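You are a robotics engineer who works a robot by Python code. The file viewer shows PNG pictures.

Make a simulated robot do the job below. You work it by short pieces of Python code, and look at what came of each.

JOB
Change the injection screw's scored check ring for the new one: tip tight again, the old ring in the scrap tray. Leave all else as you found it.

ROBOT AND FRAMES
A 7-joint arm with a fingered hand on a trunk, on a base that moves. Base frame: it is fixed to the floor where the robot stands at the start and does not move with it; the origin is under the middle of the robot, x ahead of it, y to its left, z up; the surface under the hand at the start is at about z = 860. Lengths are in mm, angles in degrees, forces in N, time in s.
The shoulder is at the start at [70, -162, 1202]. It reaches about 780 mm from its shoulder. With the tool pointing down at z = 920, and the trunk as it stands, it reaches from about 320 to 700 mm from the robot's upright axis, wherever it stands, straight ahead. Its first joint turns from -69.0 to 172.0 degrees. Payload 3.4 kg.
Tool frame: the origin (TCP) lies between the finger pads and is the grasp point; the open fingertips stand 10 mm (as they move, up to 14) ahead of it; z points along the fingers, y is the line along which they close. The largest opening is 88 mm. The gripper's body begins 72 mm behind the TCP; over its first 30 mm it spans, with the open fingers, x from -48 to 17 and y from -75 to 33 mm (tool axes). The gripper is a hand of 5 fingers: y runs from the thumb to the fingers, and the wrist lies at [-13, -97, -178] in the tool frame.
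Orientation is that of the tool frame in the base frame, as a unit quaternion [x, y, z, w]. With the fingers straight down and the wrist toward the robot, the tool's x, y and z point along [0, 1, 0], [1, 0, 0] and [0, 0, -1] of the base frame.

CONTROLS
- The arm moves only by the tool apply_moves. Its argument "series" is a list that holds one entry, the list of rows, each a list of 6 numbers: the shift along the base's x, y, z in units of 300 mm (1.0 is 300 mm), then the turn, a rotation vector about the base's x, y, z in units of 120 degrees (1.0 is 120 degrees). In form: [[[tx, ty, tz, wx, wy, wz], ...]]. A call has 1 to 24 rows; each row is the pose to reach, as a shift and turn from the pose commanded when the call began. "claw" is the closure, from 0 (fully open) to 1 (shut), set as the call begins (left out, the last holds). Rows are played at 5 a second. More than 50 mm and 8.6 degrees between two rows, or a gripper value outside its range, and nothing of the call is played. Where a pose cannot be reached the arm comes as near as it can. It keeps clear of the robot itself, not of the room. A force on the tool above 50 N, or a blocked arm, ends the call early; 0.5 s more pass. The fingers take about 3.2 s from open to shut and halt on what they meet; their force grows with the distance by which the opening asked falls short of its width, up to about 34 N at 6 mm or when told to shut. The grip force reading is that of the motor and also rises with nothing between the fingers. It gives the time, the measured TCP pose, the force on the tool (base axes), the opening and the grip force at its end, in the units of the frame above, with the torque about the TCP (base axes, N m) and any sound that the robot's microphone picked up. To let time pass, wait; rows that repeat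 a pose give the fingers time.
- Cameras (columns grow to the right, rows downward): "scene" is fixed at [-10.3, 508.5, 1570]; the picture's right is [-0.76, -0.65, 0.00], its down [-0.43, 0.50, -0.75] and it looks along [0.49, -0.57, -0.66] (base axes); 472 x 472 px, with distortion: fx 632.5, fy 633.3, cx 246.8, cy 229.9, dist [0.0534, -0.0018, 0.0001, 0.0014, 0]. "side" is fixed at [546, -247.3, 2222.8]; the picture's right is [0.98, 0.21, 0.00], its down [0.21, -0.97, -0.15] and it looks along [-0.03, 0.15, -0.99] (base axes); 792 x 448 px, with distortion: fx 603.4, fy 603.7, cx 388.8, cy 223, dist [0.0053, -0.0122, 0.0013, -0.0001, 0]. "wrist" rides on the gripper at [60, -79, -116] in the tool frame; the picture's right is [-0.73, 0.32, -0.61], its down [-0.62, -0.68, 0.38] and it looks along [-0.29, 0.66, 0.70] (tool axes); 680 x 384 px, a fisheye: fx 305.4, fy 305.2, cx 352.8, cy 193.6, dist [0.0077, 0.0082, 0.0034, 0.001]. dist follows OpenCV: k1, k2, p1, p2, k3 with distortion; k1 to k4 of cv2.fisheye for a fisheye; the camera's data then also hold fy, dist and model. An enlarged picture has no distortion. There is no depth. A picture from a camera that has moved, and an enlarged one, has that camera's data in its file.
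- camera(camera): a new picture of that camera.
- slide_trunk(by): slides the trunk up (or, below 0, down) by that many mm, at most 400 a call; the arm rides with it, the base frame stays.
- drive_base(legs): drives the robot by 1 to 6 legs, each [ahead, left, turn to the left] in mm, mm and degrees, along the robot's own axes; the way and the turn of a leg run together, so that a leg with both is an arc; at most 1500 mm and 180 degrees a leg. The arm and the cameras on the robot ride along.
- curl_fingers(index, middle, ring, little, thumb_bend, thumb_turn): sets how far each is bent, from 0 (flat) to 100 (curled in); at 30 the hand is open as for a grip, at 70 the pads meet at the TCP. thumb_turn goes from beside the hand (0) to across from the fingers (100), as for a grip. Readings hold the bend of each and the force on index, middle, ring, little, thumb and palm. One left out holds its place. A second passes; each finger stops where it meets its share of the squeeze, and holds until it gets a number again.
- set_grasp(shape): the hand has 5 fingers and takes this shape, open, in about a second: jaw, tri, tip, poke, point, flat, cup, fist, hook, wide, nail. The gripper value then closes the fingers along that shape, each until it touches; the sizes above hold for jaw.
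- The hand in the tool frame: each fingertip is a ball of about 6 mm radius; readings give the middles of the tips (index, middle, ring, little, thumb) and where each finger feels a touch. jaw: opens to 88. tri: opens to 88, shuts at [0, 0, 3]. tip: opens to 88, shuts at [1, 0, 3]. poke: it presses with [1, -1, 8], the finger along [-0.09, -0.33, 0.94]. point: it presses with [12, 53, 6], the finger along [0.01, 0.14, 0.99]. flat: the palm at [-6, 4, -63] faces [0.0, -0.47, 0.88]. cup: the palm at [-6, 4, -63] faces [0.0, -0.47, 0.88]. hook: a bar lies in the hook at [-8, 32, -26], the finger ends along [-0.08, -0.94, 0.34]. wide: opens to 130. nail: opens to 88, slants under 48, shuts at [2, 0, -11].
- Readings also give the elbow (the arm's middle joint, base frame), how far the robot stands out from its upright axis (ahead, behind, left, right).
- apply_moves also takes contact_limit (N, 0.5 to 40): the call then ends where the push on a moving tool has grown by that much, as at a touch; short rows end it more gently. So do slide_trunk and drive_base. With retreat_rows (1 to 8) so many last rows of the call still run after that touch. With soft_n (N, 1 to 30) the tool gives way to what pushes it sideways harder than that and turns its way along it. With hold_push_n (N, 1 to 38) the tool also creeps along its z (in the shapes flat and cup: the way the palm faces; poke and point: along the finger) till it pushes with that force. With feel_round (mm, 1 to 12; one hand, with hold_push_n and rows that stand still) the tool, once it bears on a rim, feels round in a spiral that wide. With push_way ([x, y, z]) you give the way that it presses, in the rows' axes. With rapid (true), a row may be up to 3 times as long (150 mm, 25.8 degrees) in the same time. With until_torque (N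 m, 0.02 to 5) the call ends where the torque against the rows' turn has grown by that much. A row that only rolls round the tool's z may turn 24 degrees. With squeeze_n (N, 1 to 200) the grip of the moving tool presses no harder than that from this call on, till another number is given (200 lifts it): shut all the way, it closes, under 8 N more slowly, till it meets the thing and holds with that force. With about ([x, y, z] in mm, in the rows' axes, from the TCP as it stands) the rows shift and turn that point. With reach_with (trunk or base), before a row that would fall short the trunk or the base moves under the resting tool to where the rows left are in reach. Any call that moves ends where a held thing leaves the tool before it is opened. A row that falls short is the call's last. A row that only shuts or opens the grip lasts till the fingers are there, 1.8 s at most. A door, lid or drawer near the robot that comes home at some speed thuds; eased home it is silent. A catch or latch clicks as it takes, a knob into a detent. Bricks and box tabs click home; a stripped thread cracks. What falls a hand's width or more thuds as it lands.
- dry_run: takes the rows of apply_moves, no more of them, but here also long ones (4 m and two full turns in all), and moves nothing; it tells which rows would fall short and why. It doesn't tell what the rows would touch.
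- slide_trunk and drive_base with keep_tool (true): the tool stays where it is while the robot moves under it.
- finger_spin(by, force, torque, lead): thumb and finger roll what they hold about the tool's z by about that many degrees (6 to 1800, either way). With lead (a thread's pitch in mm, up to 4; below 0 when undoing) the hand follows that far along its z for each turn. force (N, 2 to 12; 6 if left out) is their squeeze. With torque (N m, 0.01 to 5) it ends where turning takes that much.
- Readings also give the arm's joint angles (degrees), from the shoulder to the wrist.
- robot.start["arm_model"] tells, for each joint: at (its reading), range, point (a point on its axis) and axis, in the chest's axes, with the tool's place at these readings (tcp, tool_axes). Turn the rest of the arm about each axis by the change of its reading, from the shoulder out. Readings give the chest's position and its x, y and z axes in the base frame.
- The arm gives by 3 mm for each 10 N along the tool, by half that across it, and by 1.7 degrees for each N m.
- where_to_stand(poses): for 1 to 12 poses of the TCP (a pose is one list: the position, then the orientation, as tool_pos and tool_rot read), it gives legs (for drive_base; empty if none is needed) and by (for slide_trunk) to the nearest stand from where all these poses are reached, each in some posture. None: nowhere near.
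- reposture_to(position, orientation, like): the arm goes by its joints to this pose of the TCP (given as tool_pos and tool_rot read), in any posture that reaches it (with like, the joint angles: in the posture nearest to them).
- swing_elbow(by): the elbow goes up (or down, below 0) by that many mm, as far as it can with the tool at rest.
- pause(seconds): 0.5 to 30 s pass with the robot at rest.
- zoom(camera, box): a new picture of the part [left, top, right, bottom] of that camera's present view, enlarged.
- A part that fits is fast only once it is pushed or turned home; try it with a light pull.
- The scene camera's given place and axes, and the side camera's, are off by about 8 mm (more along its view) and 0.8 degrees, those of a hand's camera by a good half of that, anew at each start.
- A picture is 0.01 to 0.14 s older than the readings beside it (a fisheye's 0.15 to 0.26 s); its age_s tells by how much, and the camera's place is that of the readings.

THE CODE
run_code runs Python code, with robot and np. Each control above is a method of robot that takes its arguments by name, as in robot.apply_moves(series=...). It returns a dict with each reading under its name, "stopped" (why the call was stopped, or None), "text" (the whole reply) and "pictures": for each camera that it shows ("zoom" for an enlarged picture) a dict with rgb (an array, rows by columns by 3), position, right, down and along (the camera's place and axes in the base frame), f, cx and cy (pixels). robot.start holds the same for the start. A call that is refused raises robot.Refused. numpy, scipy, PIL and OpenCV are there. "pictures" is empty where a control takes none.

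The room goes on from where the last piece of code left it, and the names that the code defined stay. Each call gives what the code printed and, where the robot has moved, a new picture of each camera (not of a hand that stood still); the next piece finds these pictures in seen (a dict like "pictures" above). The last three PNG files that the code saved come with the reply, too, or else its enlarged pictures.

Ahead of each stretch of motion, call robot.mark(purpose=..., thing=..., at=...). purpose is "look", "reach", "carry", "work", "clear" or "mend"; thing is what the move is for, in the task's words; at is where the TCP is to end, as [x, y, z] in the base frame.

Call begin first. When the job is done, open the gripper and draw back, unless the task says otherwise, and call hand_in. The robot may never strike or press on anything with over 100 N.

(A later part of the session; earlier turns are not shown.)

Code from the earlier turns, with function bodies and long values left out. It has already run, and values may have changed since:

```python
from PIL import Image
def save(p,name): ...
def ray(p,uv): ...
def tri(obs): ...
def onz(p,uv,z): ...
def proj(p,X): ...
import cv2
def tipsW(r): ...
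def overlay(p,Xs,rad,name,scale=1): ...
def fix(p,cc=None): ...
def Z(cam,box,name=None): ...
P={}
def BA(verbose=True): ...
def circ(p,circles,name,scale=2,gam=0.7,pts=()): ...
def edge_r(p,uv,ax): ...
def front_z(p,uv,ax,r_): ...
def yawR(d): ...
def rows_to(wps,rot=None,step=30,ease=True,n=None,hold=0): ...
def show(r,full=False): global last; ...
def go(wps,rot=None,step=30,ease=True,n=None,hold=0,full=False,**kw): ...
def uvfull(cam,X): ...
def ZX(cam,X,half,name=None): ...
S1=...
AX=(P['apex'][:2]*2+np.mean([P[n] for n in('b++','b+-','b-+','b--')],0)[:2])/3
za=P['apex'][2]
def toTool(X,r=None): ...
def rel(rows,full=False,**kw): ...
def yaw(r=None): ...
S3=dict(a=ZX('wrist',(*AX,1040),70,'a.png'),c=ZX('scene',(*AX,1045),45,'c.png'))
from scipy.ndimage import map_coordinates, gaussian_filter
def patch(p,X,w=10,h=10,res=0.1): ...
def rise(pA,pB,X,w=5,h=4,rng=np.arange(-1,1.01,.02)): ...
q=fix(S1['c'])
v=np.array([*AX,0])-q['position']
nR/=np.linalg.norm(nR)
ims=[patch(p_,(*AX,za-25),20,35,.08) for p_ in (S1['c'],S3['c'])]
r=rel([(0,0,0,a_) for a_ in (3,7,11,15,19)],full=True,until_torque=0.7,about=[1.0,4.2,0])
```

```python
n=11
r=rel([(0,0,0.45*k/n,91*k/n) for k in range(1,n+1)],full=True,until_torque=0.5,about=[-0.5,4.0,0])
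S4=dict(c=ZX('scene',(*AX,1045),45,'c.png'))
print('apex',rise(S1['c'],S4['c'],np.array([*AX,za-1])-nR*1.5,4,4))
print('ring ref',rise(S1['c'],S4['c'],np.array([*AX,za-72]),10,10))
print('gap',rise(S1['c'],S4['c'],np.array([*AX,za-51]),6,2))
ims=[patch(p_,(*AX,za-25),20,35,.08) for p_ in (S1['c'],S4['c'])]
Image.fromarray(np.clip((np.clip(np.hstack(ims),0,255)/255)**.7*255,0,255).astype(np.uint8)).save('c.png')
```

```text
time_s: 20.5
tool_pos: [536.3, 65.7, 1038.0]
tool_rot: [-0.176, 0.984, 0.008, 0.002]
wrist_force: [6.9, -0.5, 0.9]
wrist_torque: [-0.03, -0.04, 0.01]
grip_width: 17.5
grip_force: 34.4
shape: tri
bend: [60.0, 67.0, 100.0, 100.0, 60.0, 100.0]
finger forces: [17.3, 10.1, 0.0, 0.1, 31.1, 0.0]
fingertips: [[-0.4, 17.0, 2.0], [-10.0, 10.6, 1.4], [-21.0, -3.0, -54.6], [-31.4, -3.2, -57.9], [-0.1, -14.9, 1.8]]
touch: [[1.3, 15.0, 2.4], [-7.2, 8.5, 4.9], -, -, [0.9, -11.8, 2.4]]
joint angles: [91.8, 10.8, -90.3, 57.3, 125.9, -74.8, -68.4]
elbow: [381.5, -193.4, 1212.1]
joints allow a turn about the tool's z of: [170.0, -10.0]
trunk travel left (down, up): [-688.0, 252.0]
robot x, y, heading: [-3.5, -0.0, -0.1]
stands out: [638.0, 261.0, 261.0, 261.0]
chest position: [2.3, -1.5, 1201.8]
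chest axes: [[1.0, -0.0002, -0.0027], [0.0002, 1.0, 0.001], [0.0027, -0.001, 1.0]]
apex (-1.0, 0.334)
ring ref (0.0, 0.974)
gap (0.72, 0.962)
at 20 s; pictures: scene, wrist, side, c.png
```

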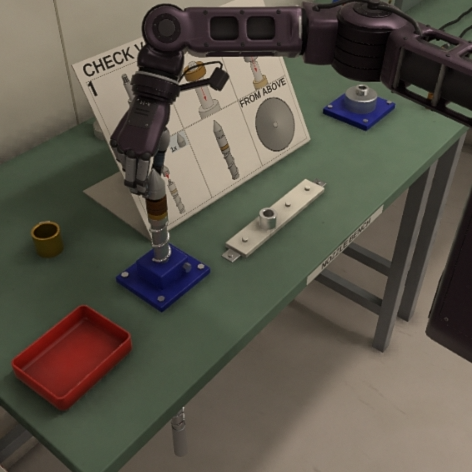

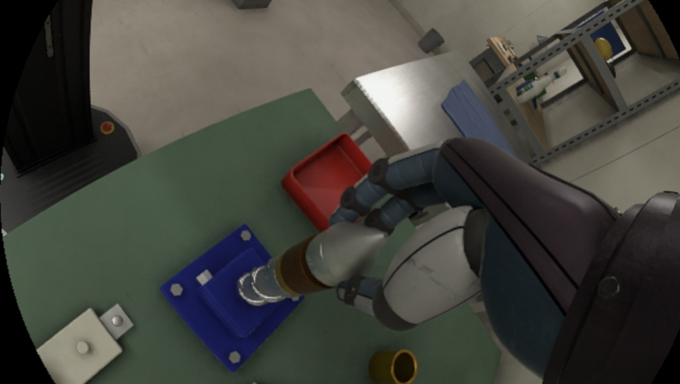

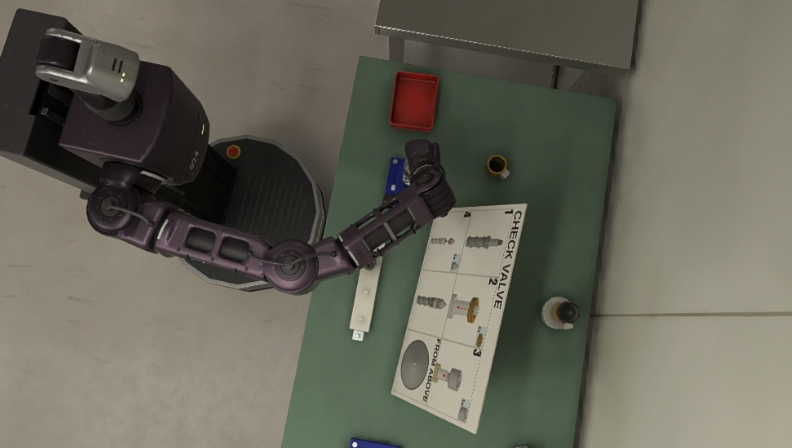

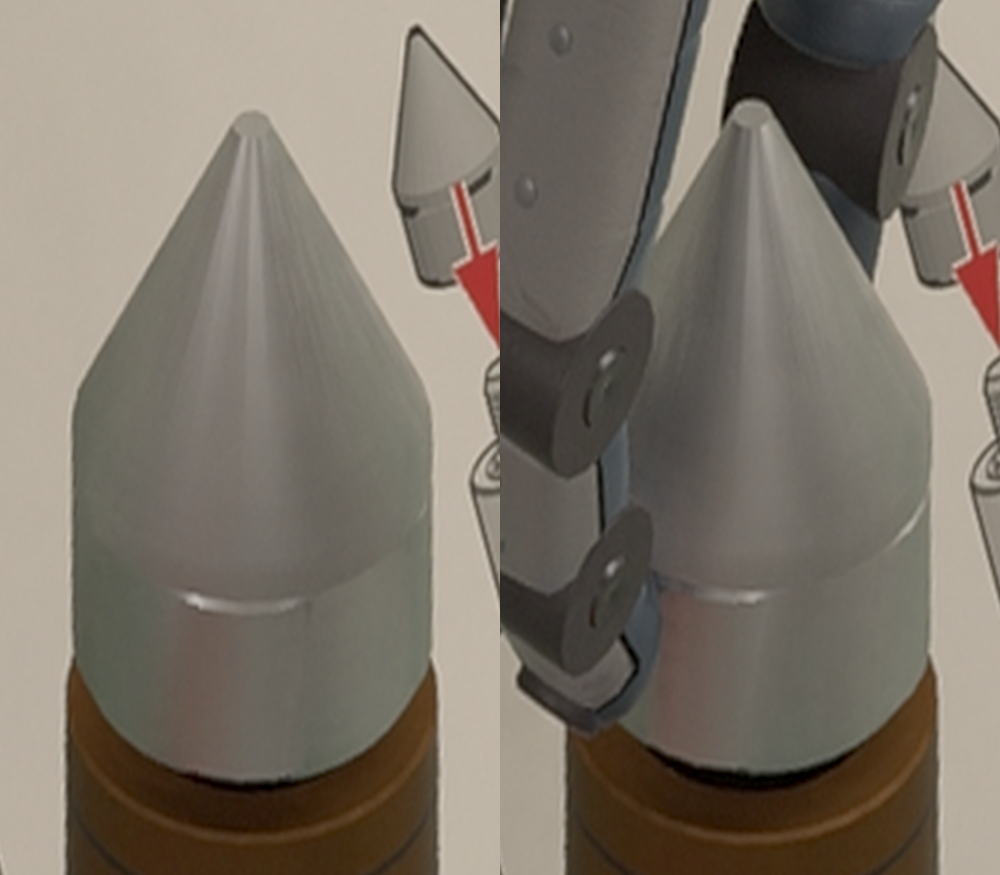

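```python
def tiprise():
    p=ZX('scene',(*AX,1050),45)
    X=np.array([*AX,za-8]);A=patch(p,(*AX,za-25),20,40,.1)
    return p,A
def strip(name='c.png'):
    p,A=tiprise();B=patch(S1['c'],(*AX,za-25),20,40,.1)
    im=np.clip((np.clip(np.hstack([B,A]),0,255)/255)**.7*255,0,255).astype(np.uint8).copy()
    for k in range(0,800,50): cv2.line(im,(390,k),(410,k),(0,255,0),1)
    Image.fromarray(im).save(name)
    def bot(A):
        col=A[:,185:235].mean(1)[:,2];g=-np.gradient(gaussian_filter(col,2));return (np.argmax(g[420:720])+420)*.1
    print('rise',round(bot(B)-bot(A),2));return bot(B)-bot(A)
INC=np.cumsum([8,16,21,21,21,20,15,8])/130.
def back(ang,sh,claw=0.52):
    sh=np.array(sh,float)
    return rel([(0,0,0,0)]+[(*sh,ang*u) for u in INC],claw=claw)
def turn(ang,z0,z1,sq=12,**kw):
    rows=[(0,0,0,0)]+[(0,0,z0,ang*u) for u in INC[:-1]]+[(0,0,z1,ang)]
    r=rel(rows,claw=1,squeeze_n=sq,**kw);print(r['fingertips'],round(yaw(),1));return r
robot.mark(purpose='work',thing='screw tip',at=[530,66,1042])
back(-135,(-4.7,-0.2,0.4))
turn(130,0.5,2.2)
strip()
```

```text
{'stopped': None, 'time_s': 24.7, 'tool_pos': [528.9, 67.5, 1041.4], 'tool_rot': [0.843, 0.538, 0.0, 0.001], 'wrist_force': [-1.3, -0.4, -0.2], 'wrist_torque': [-0.02, -0.02, 0.01], 'grip_width': 42.7, 'grip_force': 0.0, 'finger forces': [0.0, 0.0, 0.0, 0.0, 0.0, 0.0]}
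{'stopped': None, 'time_s': 28.2, 'tool_pos': [529.8, 64.9, 1041.3], 'tool_rot': [-0.131, 0.991, 0.007, 0.004], 'wrist_force': [-1.0, -3.5, -2.8], 'wrist_torque': [-0.03, -0.01, -0.04], 'grip_width': 22.5, 'grip_force': 11.9, 'finger forces': [4.3, 4.3, 0.1, 0.0, 10.9, 0.0]}
touch: [[5.7, 14.2, 2.5], [-5.6, 13.5, 3.3], -, -, [1.0, -13.4, 2.5]]
[[6.7, 17.1, 2.9], [-7.9, 17.1, 2.4], [-20.5, -4.2, -54.7], [-31.0, -5.2, -59.0], [1.6, -17.2, 2.7]] 105.1
rise 1.7
at 28 s; pictures: scene, wrist, side, c.png
```

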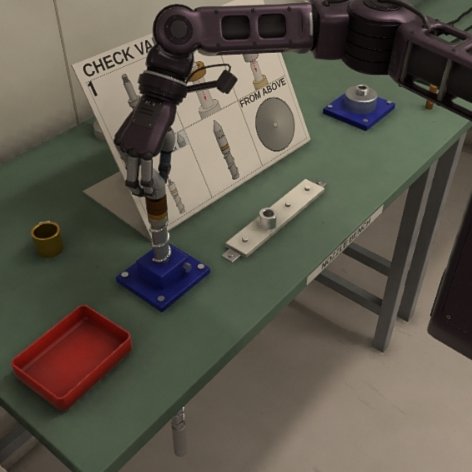

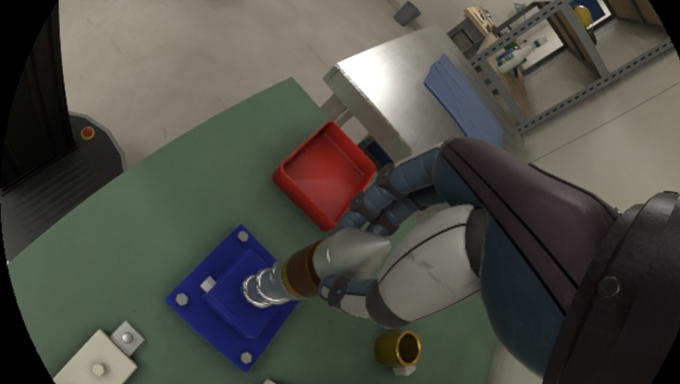

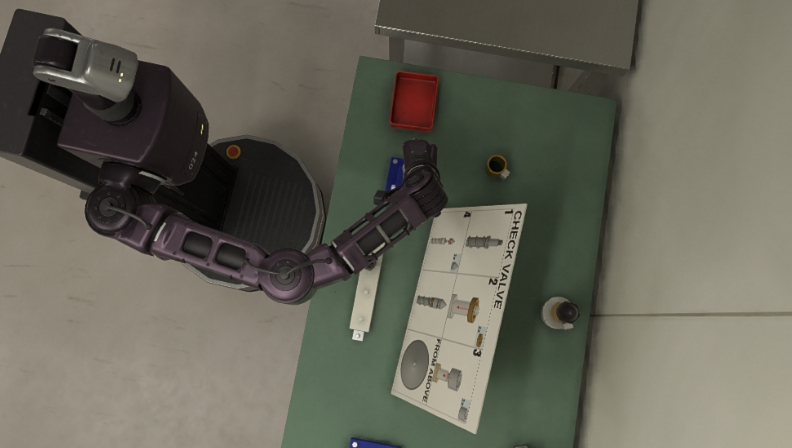

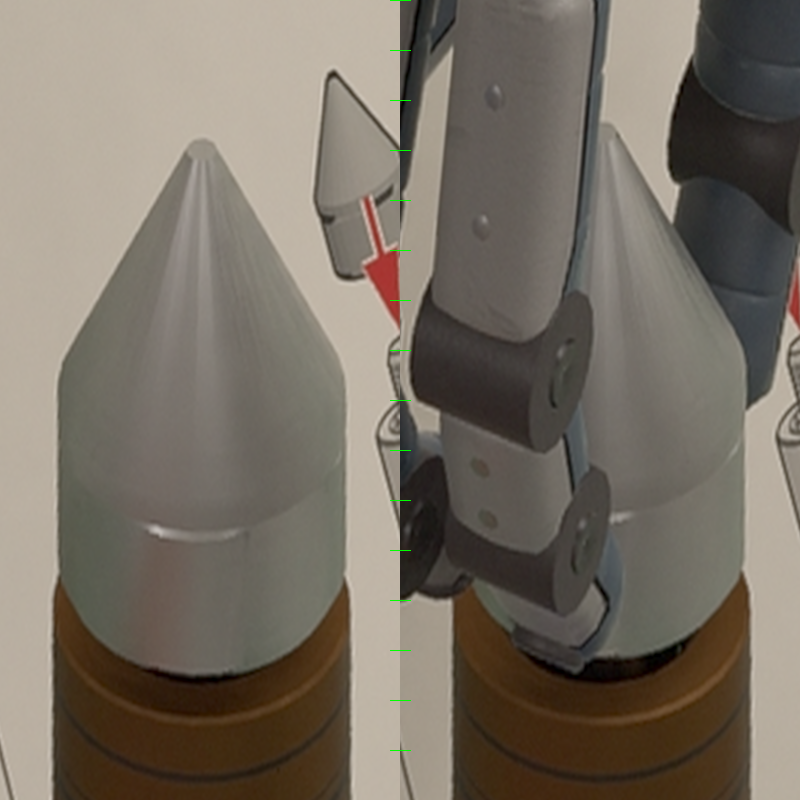

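```python
def strip(name='c.png'):
    p,A=tiprise();B=patch(S1['c'],(*AX,za-25),20,40,.1)
    im=np.clip((np.clip(np.hstack([B,A]),0,255)/255)**.7*255,0,255).astype(np.uint8).copy()
    for k in range(0,800,50): cv2.line(im,(390,k),(410,k),(0,255,0),1)
    Image.fromarray(im).save(name)
    def bot(A):
        col=A[:,225:255].mean(1)[:,2];g=-np.gradient(gaussian_filter(col,2));return (np.argmax(g[420:720])+420)*.1
    print('rise',round(bot(B)-bot(A),2));return bot(B)-bot(A)
prev=strip();zc=1039.75+2.2;strokes=1
for k in range(3):
    dz=(1038.6+prev)-zc
    r=back(-130,(0,0,dz));zc+=dz
    if r['stopped']: break
    r=turn(130,0.8,3.0);zc+=3.0;strokes+=1
    h_=strip();d_=h_-prev;prev=h_
    if r['stopped'] or d_>1.3 or d_<0.5 or r['wrist_force'][2]>-1.9: break
```

```text
rise 1.6
{'stopped': None, 'time_s': 31.7, 'tool_pos': [529.6, 66.7, 1041.1], 'tool_rot': [0.843, 0.537, 0.001, 0.003], 'wrist_force': [-0.2, -0.3, -0.7], 'wrist_torque': [0.0, 0.01, 0.04], 'grip_width': 42.0, 'grip_force': 0.0, 'finger forces': [0.1, 0.0, 0.0, 0.0, 0.0, 0.1]}
{'stopped': None, 'time_s': 35.0, 'tool_pos': [530.5, 65.4, 1042.3], 'tool_rot': [-0.13, 0.992, 0.006, 0.0], 'wrist_force': [1.9, -2.5, -3.7], 'wrist_torque': [-0.06, 0.02, -0.04], 'grip_width': 20.7, 'grip_force': 12.4, 'finger forces': [4.1, 5.8, 0.1, 0.1, 11.8, 0.1]}
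touch: [[5.5, 12.9, 3.1], [-6.1, 12.2, 2.6], -, -, [0.2, -13.8, 3.0]]
[[7.8, 15.5, 3.0], [-7.3, 16.2, 3.3], [-20.9, -5.0, -55.0], [-31.2, -5.5, -58.8], [1.2, -18.3, 3.6]] 104.9
rise 2.5
{'stopped': None, 'time_s': 38.6, 'tool_pos': [530.2, 65.6, 1040.9], 'tool_rot': [0.842, 0.539, 0.0, 0.0], 'wrist_force': [0.5, 0.6, -0.4], 'wrist_torque': [0.0, -0.03, 0.0], 'grip_width': 41.7, 'grip_force': 0.0, 'finger forces': [0.0, 0.0, 0.1, 0.0, 0.1, 0.0]}
{'stopped': None, 'time_s': 41.9, 'tool_pos': [529.6, 65.4, 1042.2], 'tool_rot': [-0.131, 0.991, 0.004, 0.0], 'wrist_force': [0.9, -2.1, -5.0], 'wrist_torque': [-0.04, 0.0, -0.02], 'grip_width': 19.2, 'grip_force': 12.0, 'finger forces': [4.9, 5.9, 0.0, 0.0, 11.6, 0.0]}
touch: [[6.0, 12.9, 4.9], [-5.8, 12.1, 3.6], -, -, [0.8, -13.6, 3.5]]
[[8.2, 16.2, 3.8], [-7.4, 16.0, 4.1], [-20.3, -3.4, -54.9], [-31.4, -4.4, -59.3], [-0.4, -18.1, 3.5]] 105.1
rise 2.8
at 42 s; pictures: scene, wrist, side, c.png
```

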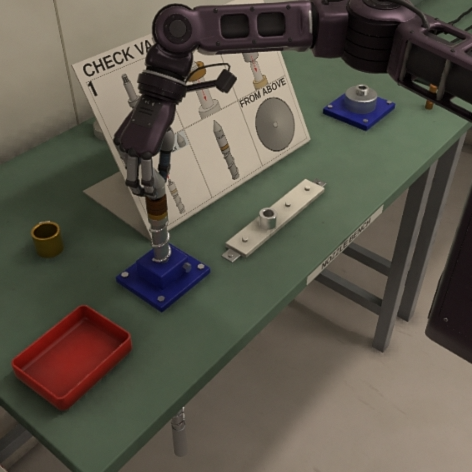

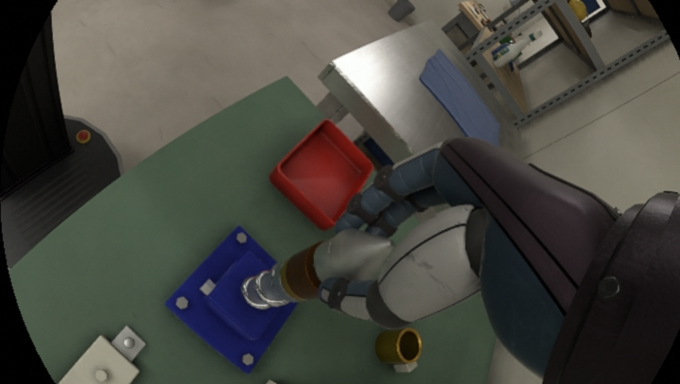

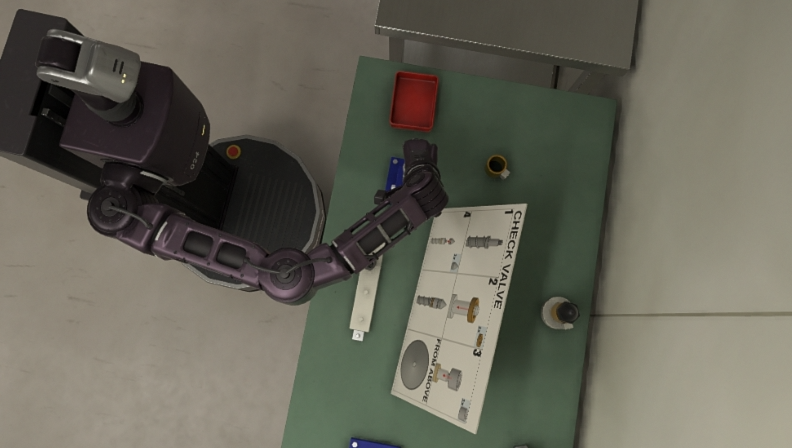

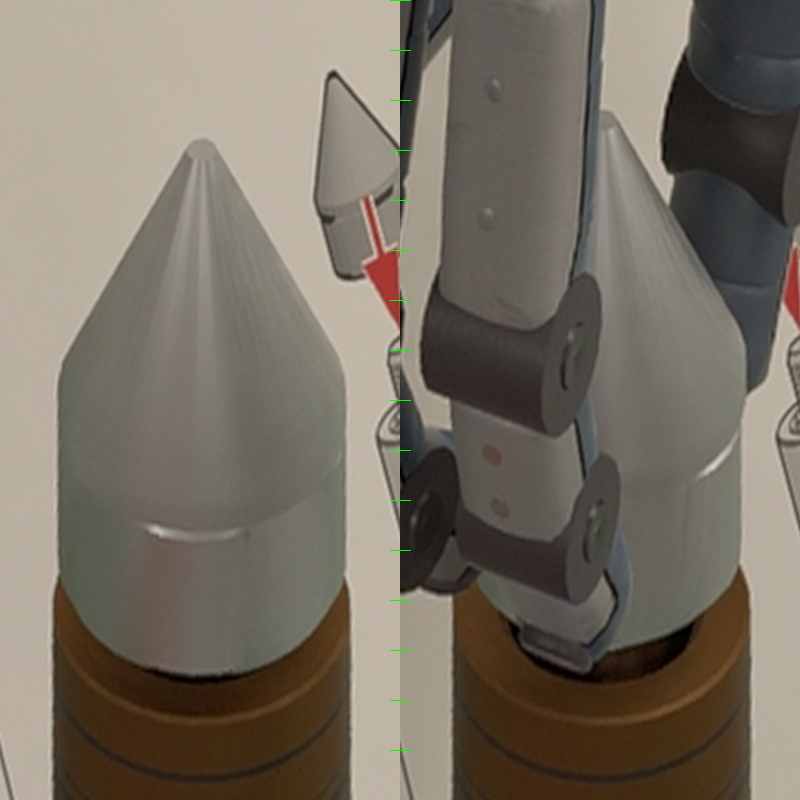

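```python
prev=2.9
def undo(nmax):
    global prev,zc,strokes
    for k in range(nmax):
        dz=(1038.8+prev)-zc
        r=back(-130,(0,0,dz));zc+=dz
        if r['stopped']: break
        r=turn(130,0.8,3.0);zc+=3.0;strokes+=1
        prev+=0.72;h_=strip();print('expected',round(prev,2))
        if r['stopped'] or abs(h_-prev)>0.8 or r['wrist_force'][2]>-2.0: break
undo(4)
```

```text
{'stopped': None, 'time_s': 46.0, 'tool_pos': [528.7, 66.3, 1042.3], 'tool_rot': [0.842, 0.539, 0.0, 0.001], 'wrist_force': [0.0, -0.1, 0.5], 'wrist_torque': [0.0, 0.01, 0.0], 'grip_width': 42.3, 'grip_force': 0.0, 'finger forces': [0.1, 0.1, 0.1, 0.0, 0.1, 0.0]}
{'stopped': None, 'time_s': 49.4, 'tool_pos': [529.7, 65.7, 1043.4], 'tool_rot': [-0.131, 0.991, 0.004, -0.001], 'wrist_force': [0.8, -2.6, -5.5], 'wrist_torque': [0.0, -0.01, -0.05], 'grip_width': 20.2, 'grip_force': 11.4, 'finger forces': [4.8, 4.9, 0.0, 0.0, 11.9, 0.0]}
touch: [[6.4, 11.4, 3.1], [-5.7, 13.8, 2.9], -, -, [-0.6, -14.1, 3.2]]
[[6.9, 16.2, 3.2], [-7.8, 17.0, 2.5], [-20.7, -4.3, -54.9], [-30.1, -4.9, -58.6], [1.3, -18.4, 2.1]] 105.1
rise 3.0
expected 3.62
{'stopped': None, 'time_s': 53.8, 'tool_pos': [529.0, 67.0, 1042.4], 'tool_rot': [0.843, 0.538, 0.001, 0.003], 'wrist_force': [-0.5, -0.2, -0.1], 'wrist_torque': [0.03, -0.03, 0.0], 'grip_width': 41.2, 'grip_force': 0.2, 'finger forces': [0.0, 0.0, 0.1, 0.1, 0.0, 0.0]}
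{'stopped': None, 'time_s': 56.8, 'tool_pos': [531.4, 65.1, 1044.2], 'tool_rot': [-0.13, 0.992, 0.007, 0.001], 'wrist_force': [1.2, -1.9, -4.0], 'wrist_torque': [0.0, -0.03, -0.01], 'grip_width': 19.7, 'grip_force': 11.6, 'finger forces': [4.3, 6.1, 0.1, 0.0, 11.7, 0.0]}
touch: [[6.3, 12.4, 3.4], [-5.0, 13.8, 4.1], -, -, [-0.2, -14.3, 2.1]]
[[8.3, 16.8, 3.0], [-7.5, 17.4, 4.6], [-21.3, -4.5, -54.8], [-31.3, -4.5, -58.9], [0.0, -17.9, 2.9]] 104.9
rise 3.3
expected 4.34
at 57 s; pictures: scene, wrist, side, c.png
```

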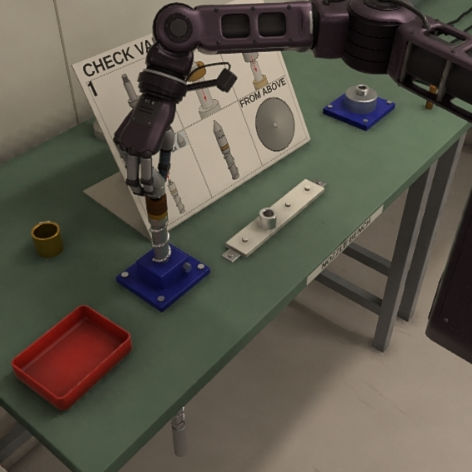

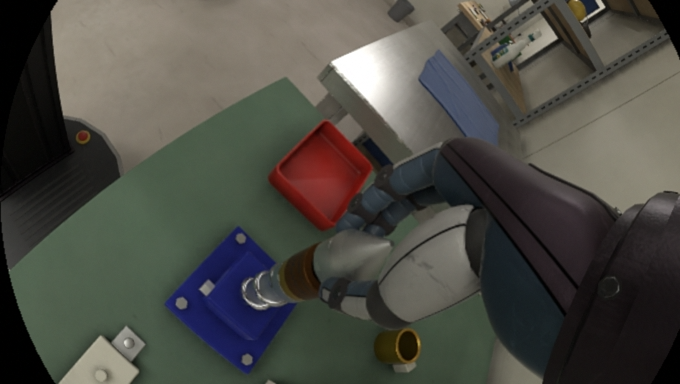

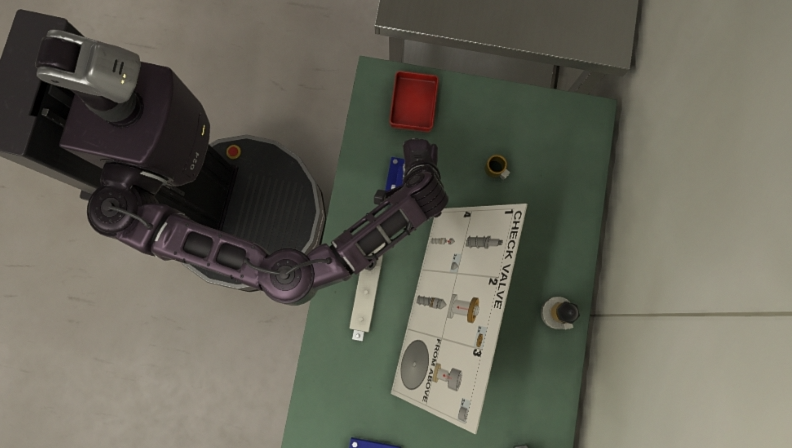

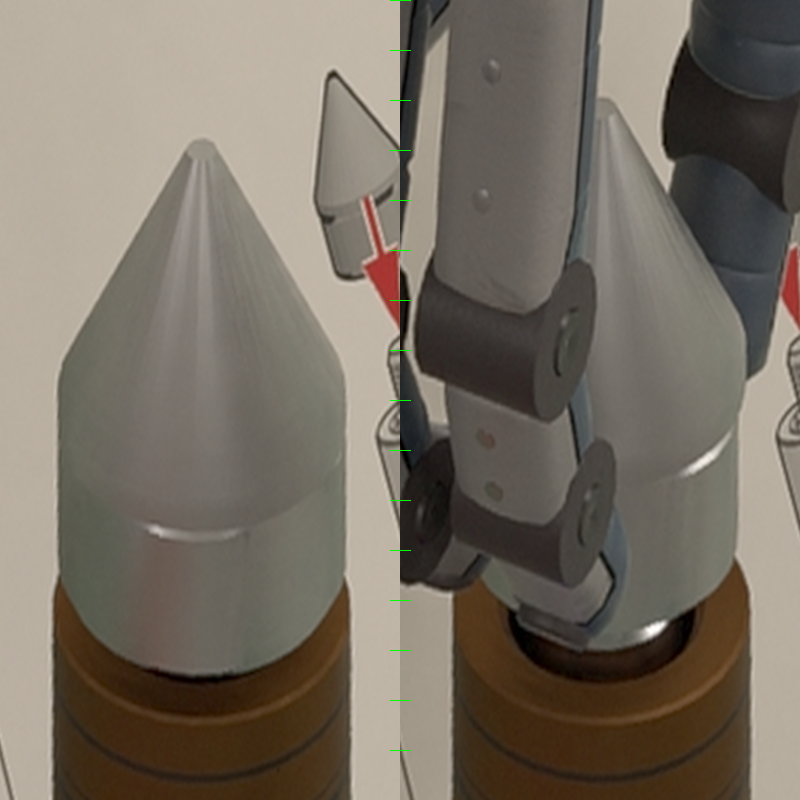

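```python
def strip(name='c.png'):
    p=ZX('scene',(*AX,1055),45);A=patch(p,(*AX,za-20),20,45,.1);B=patch(S1['c'],(*AX,za-20),20,45,.1)
    im=np.clip((np.clip(np.hstack([B,A]),0,255)/255)**.7*255,0,255).astype(np.uint8).copy()
    for k in range(0,900,50): cv2.line(im,(390,k),(410,k),(0,255,0),1)
    Image.fromarray(im).save(name)
    def top(A):
        col=A[:,204:213].mean(1)[:,0];g=-np.gradient(gaussian_filter(col,2));return (np.argmax(g[30:270])+30)*.1
    print('rise',round(top(B)-top(A),2));return top(B)-top(A)
strip();prev=4.25
undo(4)
```

```text
rise 4.2
{'stopped': None, 'time_s': 60.9, 'tool_pos': [528.8, 67.0, 1043.3], 'tool_rot': [0.843, 0.538, 0.0, 0.001], 'wrist_force': [0.6, 0.6, -0.4], 'wrist_torque': [-0.02, 0.0, 0.0], 'grip_width': 42.7, 'grip_force': 0.0, 'finger forces': [0.1, 0.1, 0.0, 0.0, 0.1, 0.0]}
{'stopped': None, 'time_s': 64.2, 'tool_pos': [530.1, 64.8, 1042.8], 'tool_rot': [-0.132, 0.991, 0.005, 0.001], 'wrist_force': [2.9, -3.6, -5.4], 'wrist_torque': [0.0, 0.0, -0.08], 'grip_width': 21.2, 'grip_force': 12.2, 'finger forces': [3.6, 4.8, 0.0, 0.1, 11.6, 0.0]}
touch: [[4.7, 12.5, 3.1], [-6.3, 13.9, 3.0], -, -, [0.5, -14.3, 3.1]]
[[6.8, 16.4, 2.6], [-8.2, 15.7, 3.0], [-21.6, -3.9, -54.4], [-31.5, -5.4, -58.9], [0.6, -18.0, 3.2]] 105.2
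rise 4.8
expected 4.97
{'stopped': None, 'time_s': 68.6, 'tool_pos': [529.6, 67.4, 1043.4], 'tool_rot': [0.843, 0.538, 0.001, 0.0], 'wrist_force': [0.1, 0.6, -0.9], 'wrist_torque': [0.0, 0.0, -0.02], 'grip_width': 41.9, 'grip_force': 0.0, 'finger forces': [0.0, 0.0, 0.0, 0.1, 0.0, 0.1]}
{'stopped': None, 'time_s': 71.9, 'tool_pos': [532.5, 65.5, 1045.5], 'tool_rot': [-0.133, 0.991, 0.006, -0.001], 'wrist_force': [-0.2, -2.2, -5.2], 'wrist_torque': [-0.02, 0.0, -0.06], 'grip_width': 20.4, 'grip_force': 12.0, 'finger forces': [5.7, 4.4, 0.0, 0.0, 11.7, 0.0]}
touch: [[4.4, 13.6, 4.3], [-6.8, 12.7, 2.9], -, -, [0.9, -14.8, 3.2]]
[[7.8, 15.4, 3.7], [-8.4, 16.3, 3.3], [-21.1, -4.0, -54.9], [-30.8, -5.5, -58.8], [0.6, -18.3, 3.3]] 105.3
rise 5.4
expected 5.69
{'stopped': None, 'time_s': 76.3, 'tool_pos': [529.3, 66.1, 1045.1], 'tool_rot': [0.843, 0.537, 0.002, -0.001], 'wrist_force': [0.8, -0.8, 0.1], 'wrist_torque': [-0.01, 0.02, 0.01], 'grip_width': 41.6, 'grip_force': 0.0, 'finger forces': [0.0, 0.0, 0.0, 0.0, 0.0, 0.1]}
{'stopped': None, 'time_s': 79.4, 'tool_pos': [528.6, 66.4, 1046.2], 'tool_rot': [-0.133, 0.991, 0.005, -0.001], 'wrist_force': [1.3, -1.7, -5.4], 'wrist_torque': [-0.01, 0.0, 0.0], 'grip_width': 19.9, 'grip_force': 11.9, 'finger forces': [5.7, 5.2, 0.0, 0.0, 11.4, 0.1]}
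touch: [[6.7, 12.3, 4.0], [-5.9, 11.8, 4.5], -, -, [-0.4, -15.1, 2.1]]
[[6.9, 14.7, 3.7], [-7.0, 16.6, 4.0], [-21.1, -3.9, -55.7], [-30.7, -5.2, -59.1], [0.9, -19.0, 2.1]] 105.3
rise 6.0
expected 6.41
{'stopped': None, 'time_s': 83.2, 'tool_pos': [530.2, 67.0, 1044.9], 'tool_rot': [0.842, 0.539, 0.0, 0.002], 'wrist_force': [-0.4, 0.3, 0.1], 'wrist_torque': [0.02, -0.03, 0.01], 'grip_width': 42.2, 'grip_force': 0.0, 'finger forces': [0.1, 0.0, 0.0, 0.0, 0.1, 0.0]}
{'stopped': None, 'time_s': 86.5, 'tool_pos': [529.3, 65.7, 1046.0], 'tool_rot': [-0.13, 0.991, 0.009, 0.001], 'wrist_force': [0.7, -1.6, -2.3], 'wrist_torque': [-0.05, -0.03, -0.05], 'grip_width': 21.5, 'grip_force': 12.1, 'finger forces': [4.2, 3.9, 0.0, 0.0, 10.4, 0.0]}
touch: [[5.5, 11.8, 2.6], [-5.7, 12.6, 3.7], -, -, [0.9, -14.1, 1.3]]
[[8.0, 16.2, 3.4], [-6.7, 16.8, 3.1], [-21.3, -3.7, -54.8], [-30.5, -5.3, -58.8], [1.2, -17.3, 1.2]] 104.9
rise 6.6
expected 7.13
at 86 s; pictures: scene, wrist, side, c.png
```

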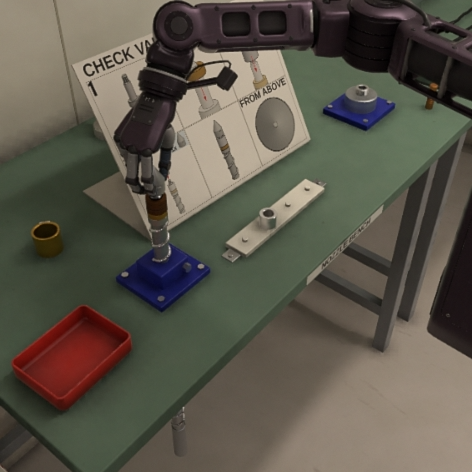

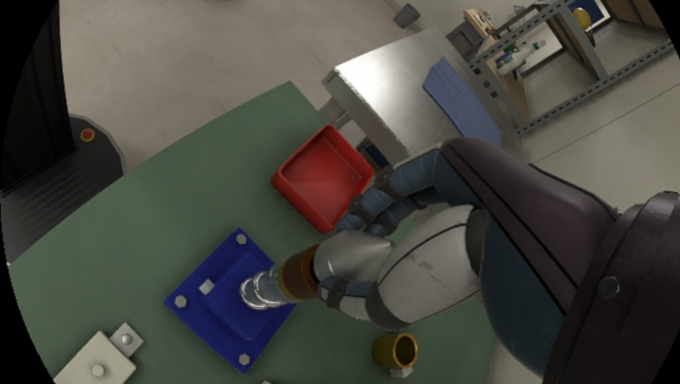

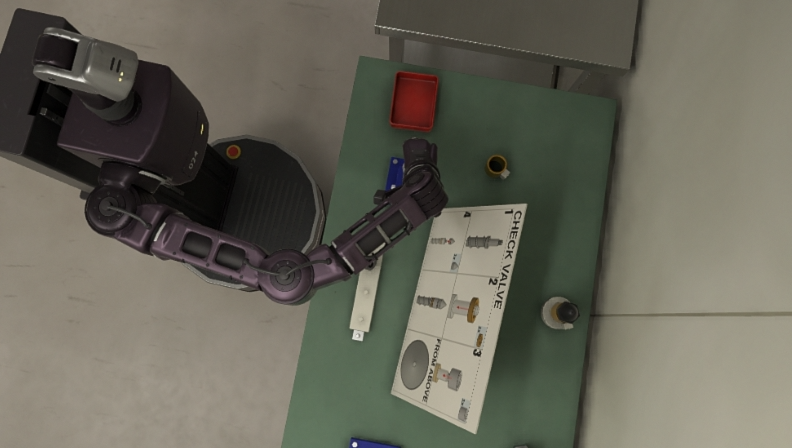

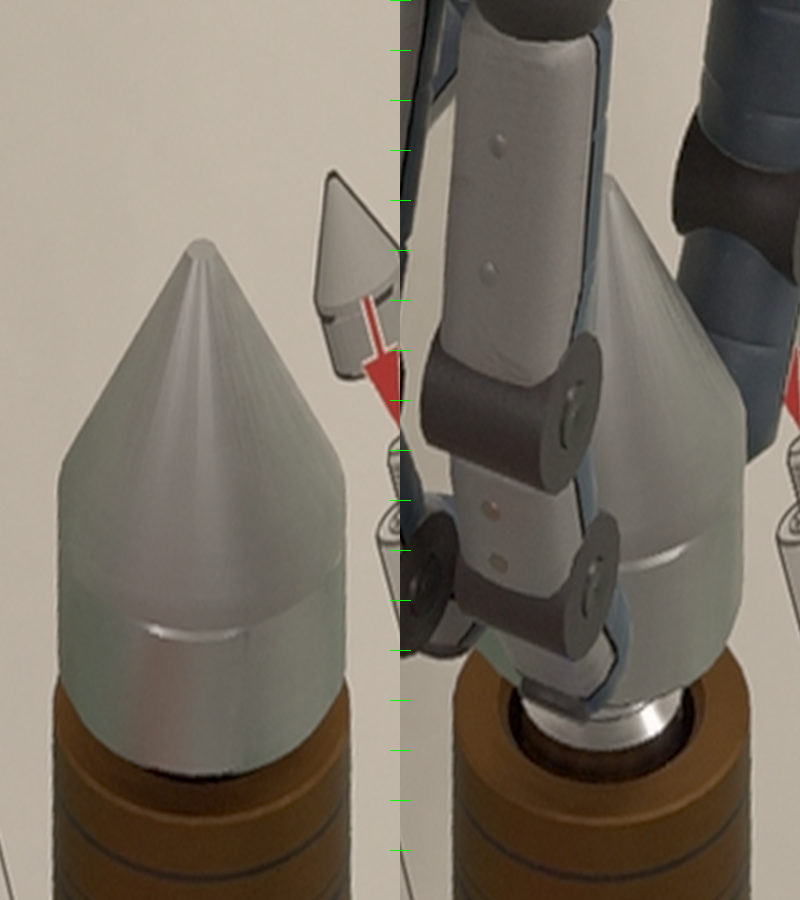

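```python
prev=6.6
def undo(nmax):
    global prev,zc,strokes
    for k in range(nmax):
        dz=(1038.8+prev)-zc
        r=back(-130,(0,0,dz));zc+=dz
        if r['stopped']: break
        r=turn(130,0.8,3.2);zc+=3.2;strokes+=1
        h_=strip();d_=h_-prev;prev=h_
        if r['stopped'] or abs(d_-0.62)>0.35 or r['wrist_force'][2]>-2.0: break
undo(6)
```

```text
{'stopped': None, 'time_s': 89.8, 'tool_pos': [529.5, 66.8, 1046.4], 'tool_rot': [0.843, 0.539, 0.001, -0.001], 'wrist_force': [0.3, 0.5, 0.4], 'wrist_torque': [0.01, 0.01, -0.01], 'grip_width': 42.2, 'grip_force': 0.1, 'finger forces': [0.0, 0.0, 0.1, 0.1, 0.0, 0.0]}
{'stopped': None, 'time_s': 93.1, 'tool_pos': [529.7, 66.6, 1049.3], 'tool_rot': [-0.131, 0.991, 0.007, -0.001], 'wrist_force': [0.0, -3.0, -2.3], 'wrist_torque': [-0.05, -0.04, 0.0], 'grip_width': 21.4, 'grip_force': 11.3, 'finger forces': [4.9, 4.9, 0.0, 0.0, 11.9, 0.1]}
touch: [[5.5, 12.9, 3.1], [-7.1, 12.7, 3.4], -, -, [0.3, -14.5, 1.8]]
[[6.9, 16.6, 3.0], [-8.0, 15.7, 3.3], [-21.6, -4.2, -55.1], [-31.5, -4.9, -59.4], [-0.8, -18.2, 2.0]] 105.1
rise 9.2
at 93 s; pictures: scene, wrist, side, c.png
```

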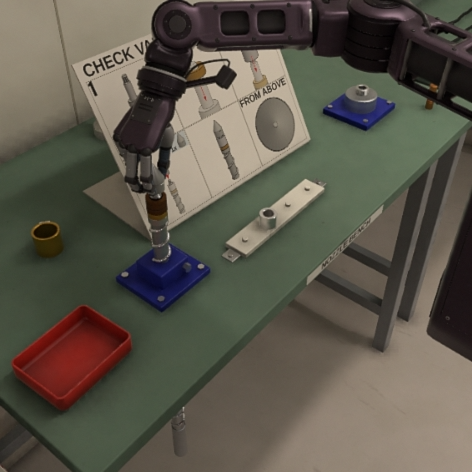

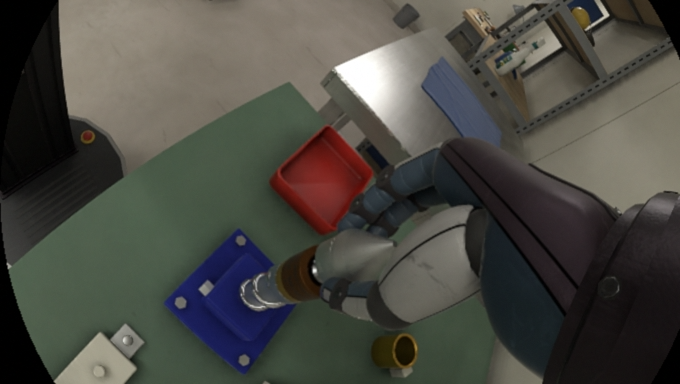

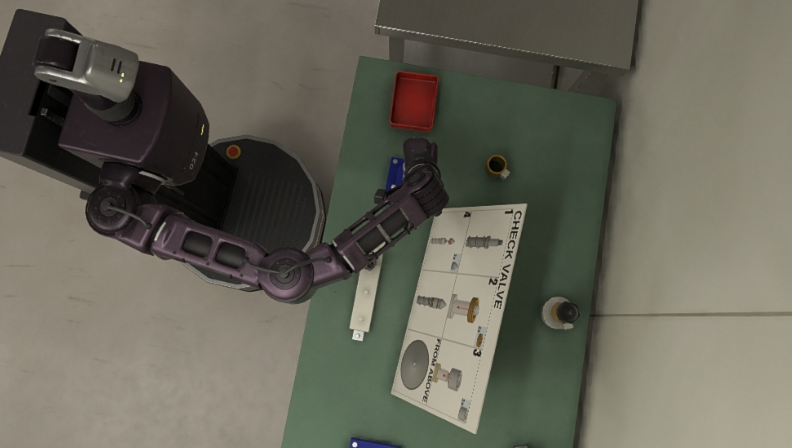

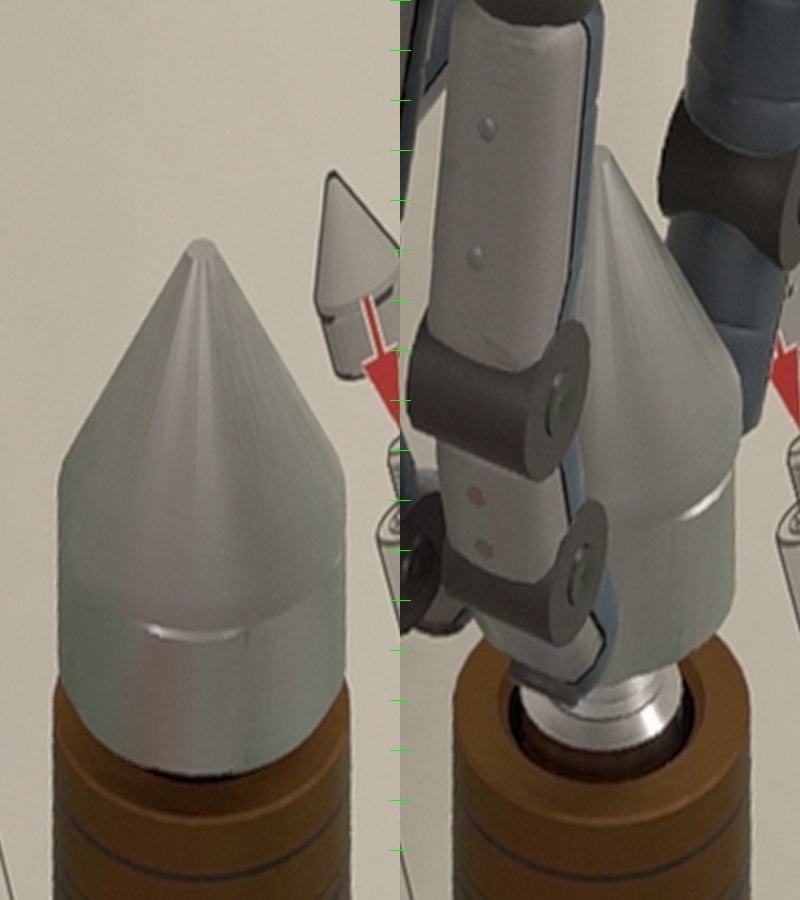

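```python
robot.mark(purpose='carry',thing='screw tip',at=[485,-75,882])
r=rel([(0,-0.6,4,0),(0,-0.6,9,0),(0,-0.6,14,0),(0,-0.6,19,0)],contact_limit=6)
if not r['stopped']:
    r=go([(527,55,1082),(487,-65,1020),(485,-75,905)],yawR(5),step=30,n=19,full=True)
    S5=dict(a=ZX('wrist',(485,-75,895),80,'a.png'),c=ZX('scene',(485,-75,900),40,'b.png'),s=ZX('scene',(*AX,1025),35,'c.png'));T5=tipsW(r);r5=r
```

```text
{'stopped': None, 'time_s': 94.2, 'tool_pos': [529.7, 64.7, 1067.8], 'tool_rot': [-0.13, 0.991, 0.002, 0.0], 'wrist_force': [-0.3, -0.5, -0.7], 'wrist_torque': [0.0, 0.01, 0.0], 'grip_width': 20.5, 'grip_force': 12.2, 'finger forces': [6.0, 6.4, 0.0, 0.0, 10.7, 0.0]}
touch: [[5.3, 11.9, 2.7], [-6.5, 14.1, 4.2], -, -, [-2.0, -14.2, 1.8]]
time_s: 98.4
tool_pos: [486.6, -74.3, 904.7]
tool_rot: [0.675, 0.738, -0.002, -0.001]
wrist_force: [0.3, -0.2, -0.2]
wrist_torque: [-0.03, -0.03, -0.04]
grip_width: 21.0
grip_force: 12.0
shape: tri
bend: [60.0, 60.0, 100.0, 100.0, 60.0, 100.0]
finger forces: [6.0, 4.8, 0.0, 0.0, 11.0, 0.0]
fingertips: [[8.4, 16.9, 3.2], [-7.6, 17.1, 3.1], [-21.6, -4.2, -55.1], [-31.5, -4.9, -59.4], [0.0, -16.2, 1.4]]
touch: [[5.9, 14.1, 2.7], [-5.9, 14.4, 3.2], -, -, [0.4, -12.9, 2.8]]
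joint angles: [87.4, 37.6, -113.0, 116.9, 36.5, -66.0, 92.7]
elbow: [330.9, -329.5, 1182.9]
joints allow a turn about the tool's z of: [120.0, -50.0]
trunk travel left (down, up): [-690.0, 250.0]
robot x, y, heading: [-3.5, -0.0, -0.1]
stands out: [536.0, 261.0, 261.0, 400.0]
chest position: [0.6, -0.9, 1205.8]
chest axes: [[1.0, 0.0, -0.001], [0.0, 1.0, 0.0015], [0.001, -0.0015, 1.0]]
at 98 s; pictures: scene, wrist, side, a.png, b.png, c.png
```

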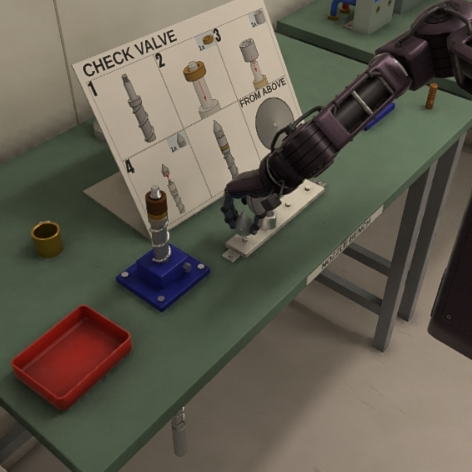

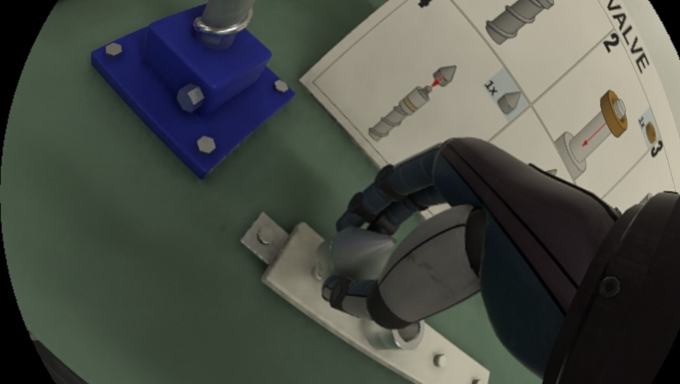

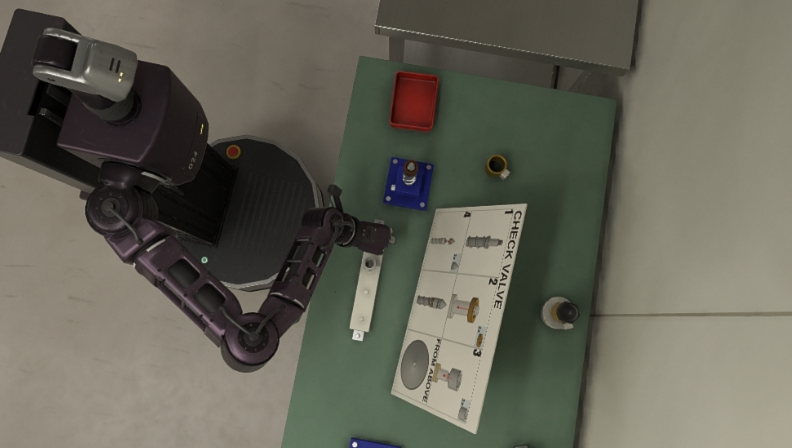

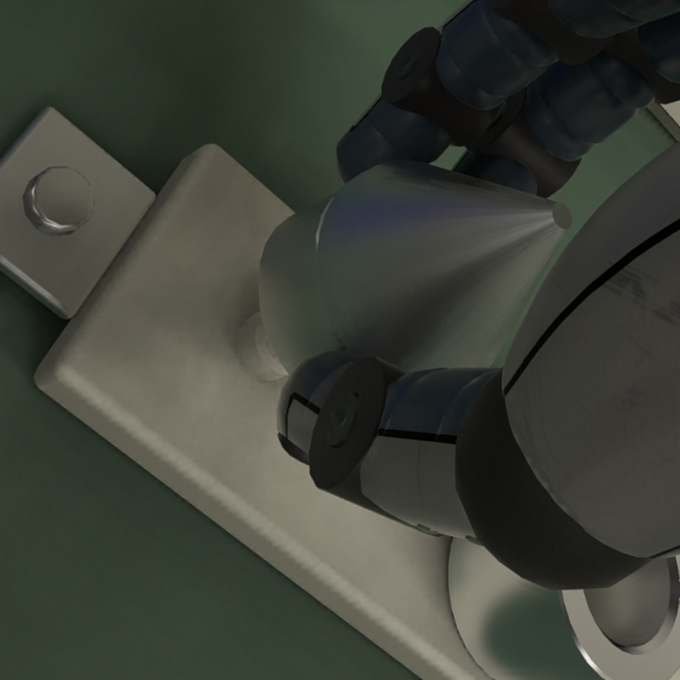

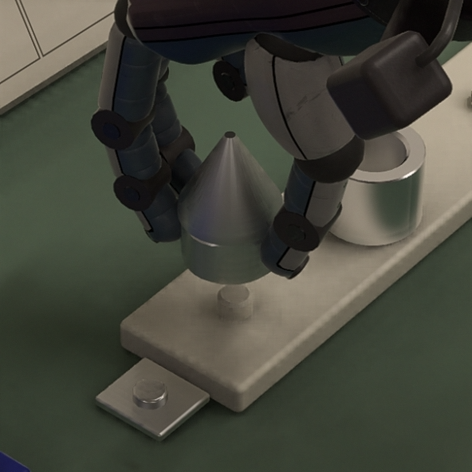

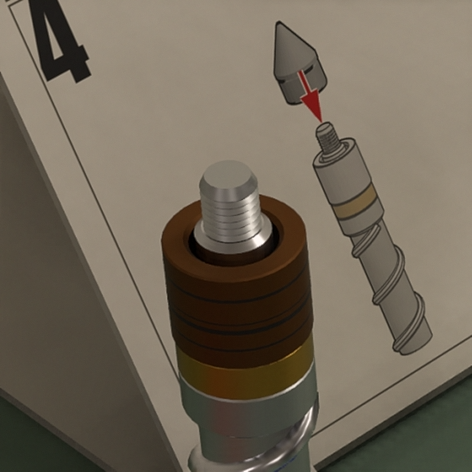

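```python
w,c_=fix(S5['a']),fix(S5['c'])
A5=tri([(w,(562,216)),(c_,(229.5,134))]);B5=tri([(w,(64,195)),(c_,(149,390.5))]);print(A5,B5,P['scr1'],toTool(A5[0]))
print(onz(c_,(234,293),P['peg1'][2]+B5[0][2]-P['scr1'][2]),onz(c_,(149,390.5),B5[0][2]))
pg=P['peg1']+B5[0]-P['scr1'];print('peg',pg)
ap=A5[0]
cc=[(*ap,1.5),(*ap[:2],ap[2]-27.5,14.5),(*ap[:2],ap[2]-41.5,14.5),(*pg,4.5),(*pg[:2],pg[2]-6,4.8)]
circ(S5['a'],cc,'a.png',1.5,gam=.6);circ(S5['c'],cc,'b.png',2,gam=.6)
sp=S5['s']
for uv in [(200,190),(258,187),(195,232),(272,228),(162,245),(308,235),(184,240),(284,235)]: print(uv,edge_r(sp,uv,AX))
print('top',edge_r(sp,(228,174),AX),'ringtop',edge_r(sp,(234,237),AX),front_z(sp,(237,252),AX,8),front_z(sp,(248,366),AX,15))
```

```text
(array([488.84, -75.98, 933.01]), [0.2, 0.2]) (array([485.51, -39.74, 864.83]), [0.2, 0.2]) [483.58 -37.68 867.78] [ -1.91   1.96 -28.32]
[487.36 -77.47 874.54] [485.28 -39.72 864.83]
peg [486.6  -76.75 874.54]
(200, 190) (5.68, 1037.8)
(258, 187) (-6.11, 1037.2)
(195, 232) (7.61, 1027.1)
(272, 228) (-8.18, 1026.3)
(162, 245) (14.61, 1024.6)
(308, 235) (-15.43, 1023.8)
(184, 240) (10.02, 1025.3)
(284, 235) (-10.51, 1024.2)
top (-0.3, 1041.2) ringtop (-0.23, 1024.7) 1027.1 1002.3
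at 98 s; pictures: a.png, b.png
```

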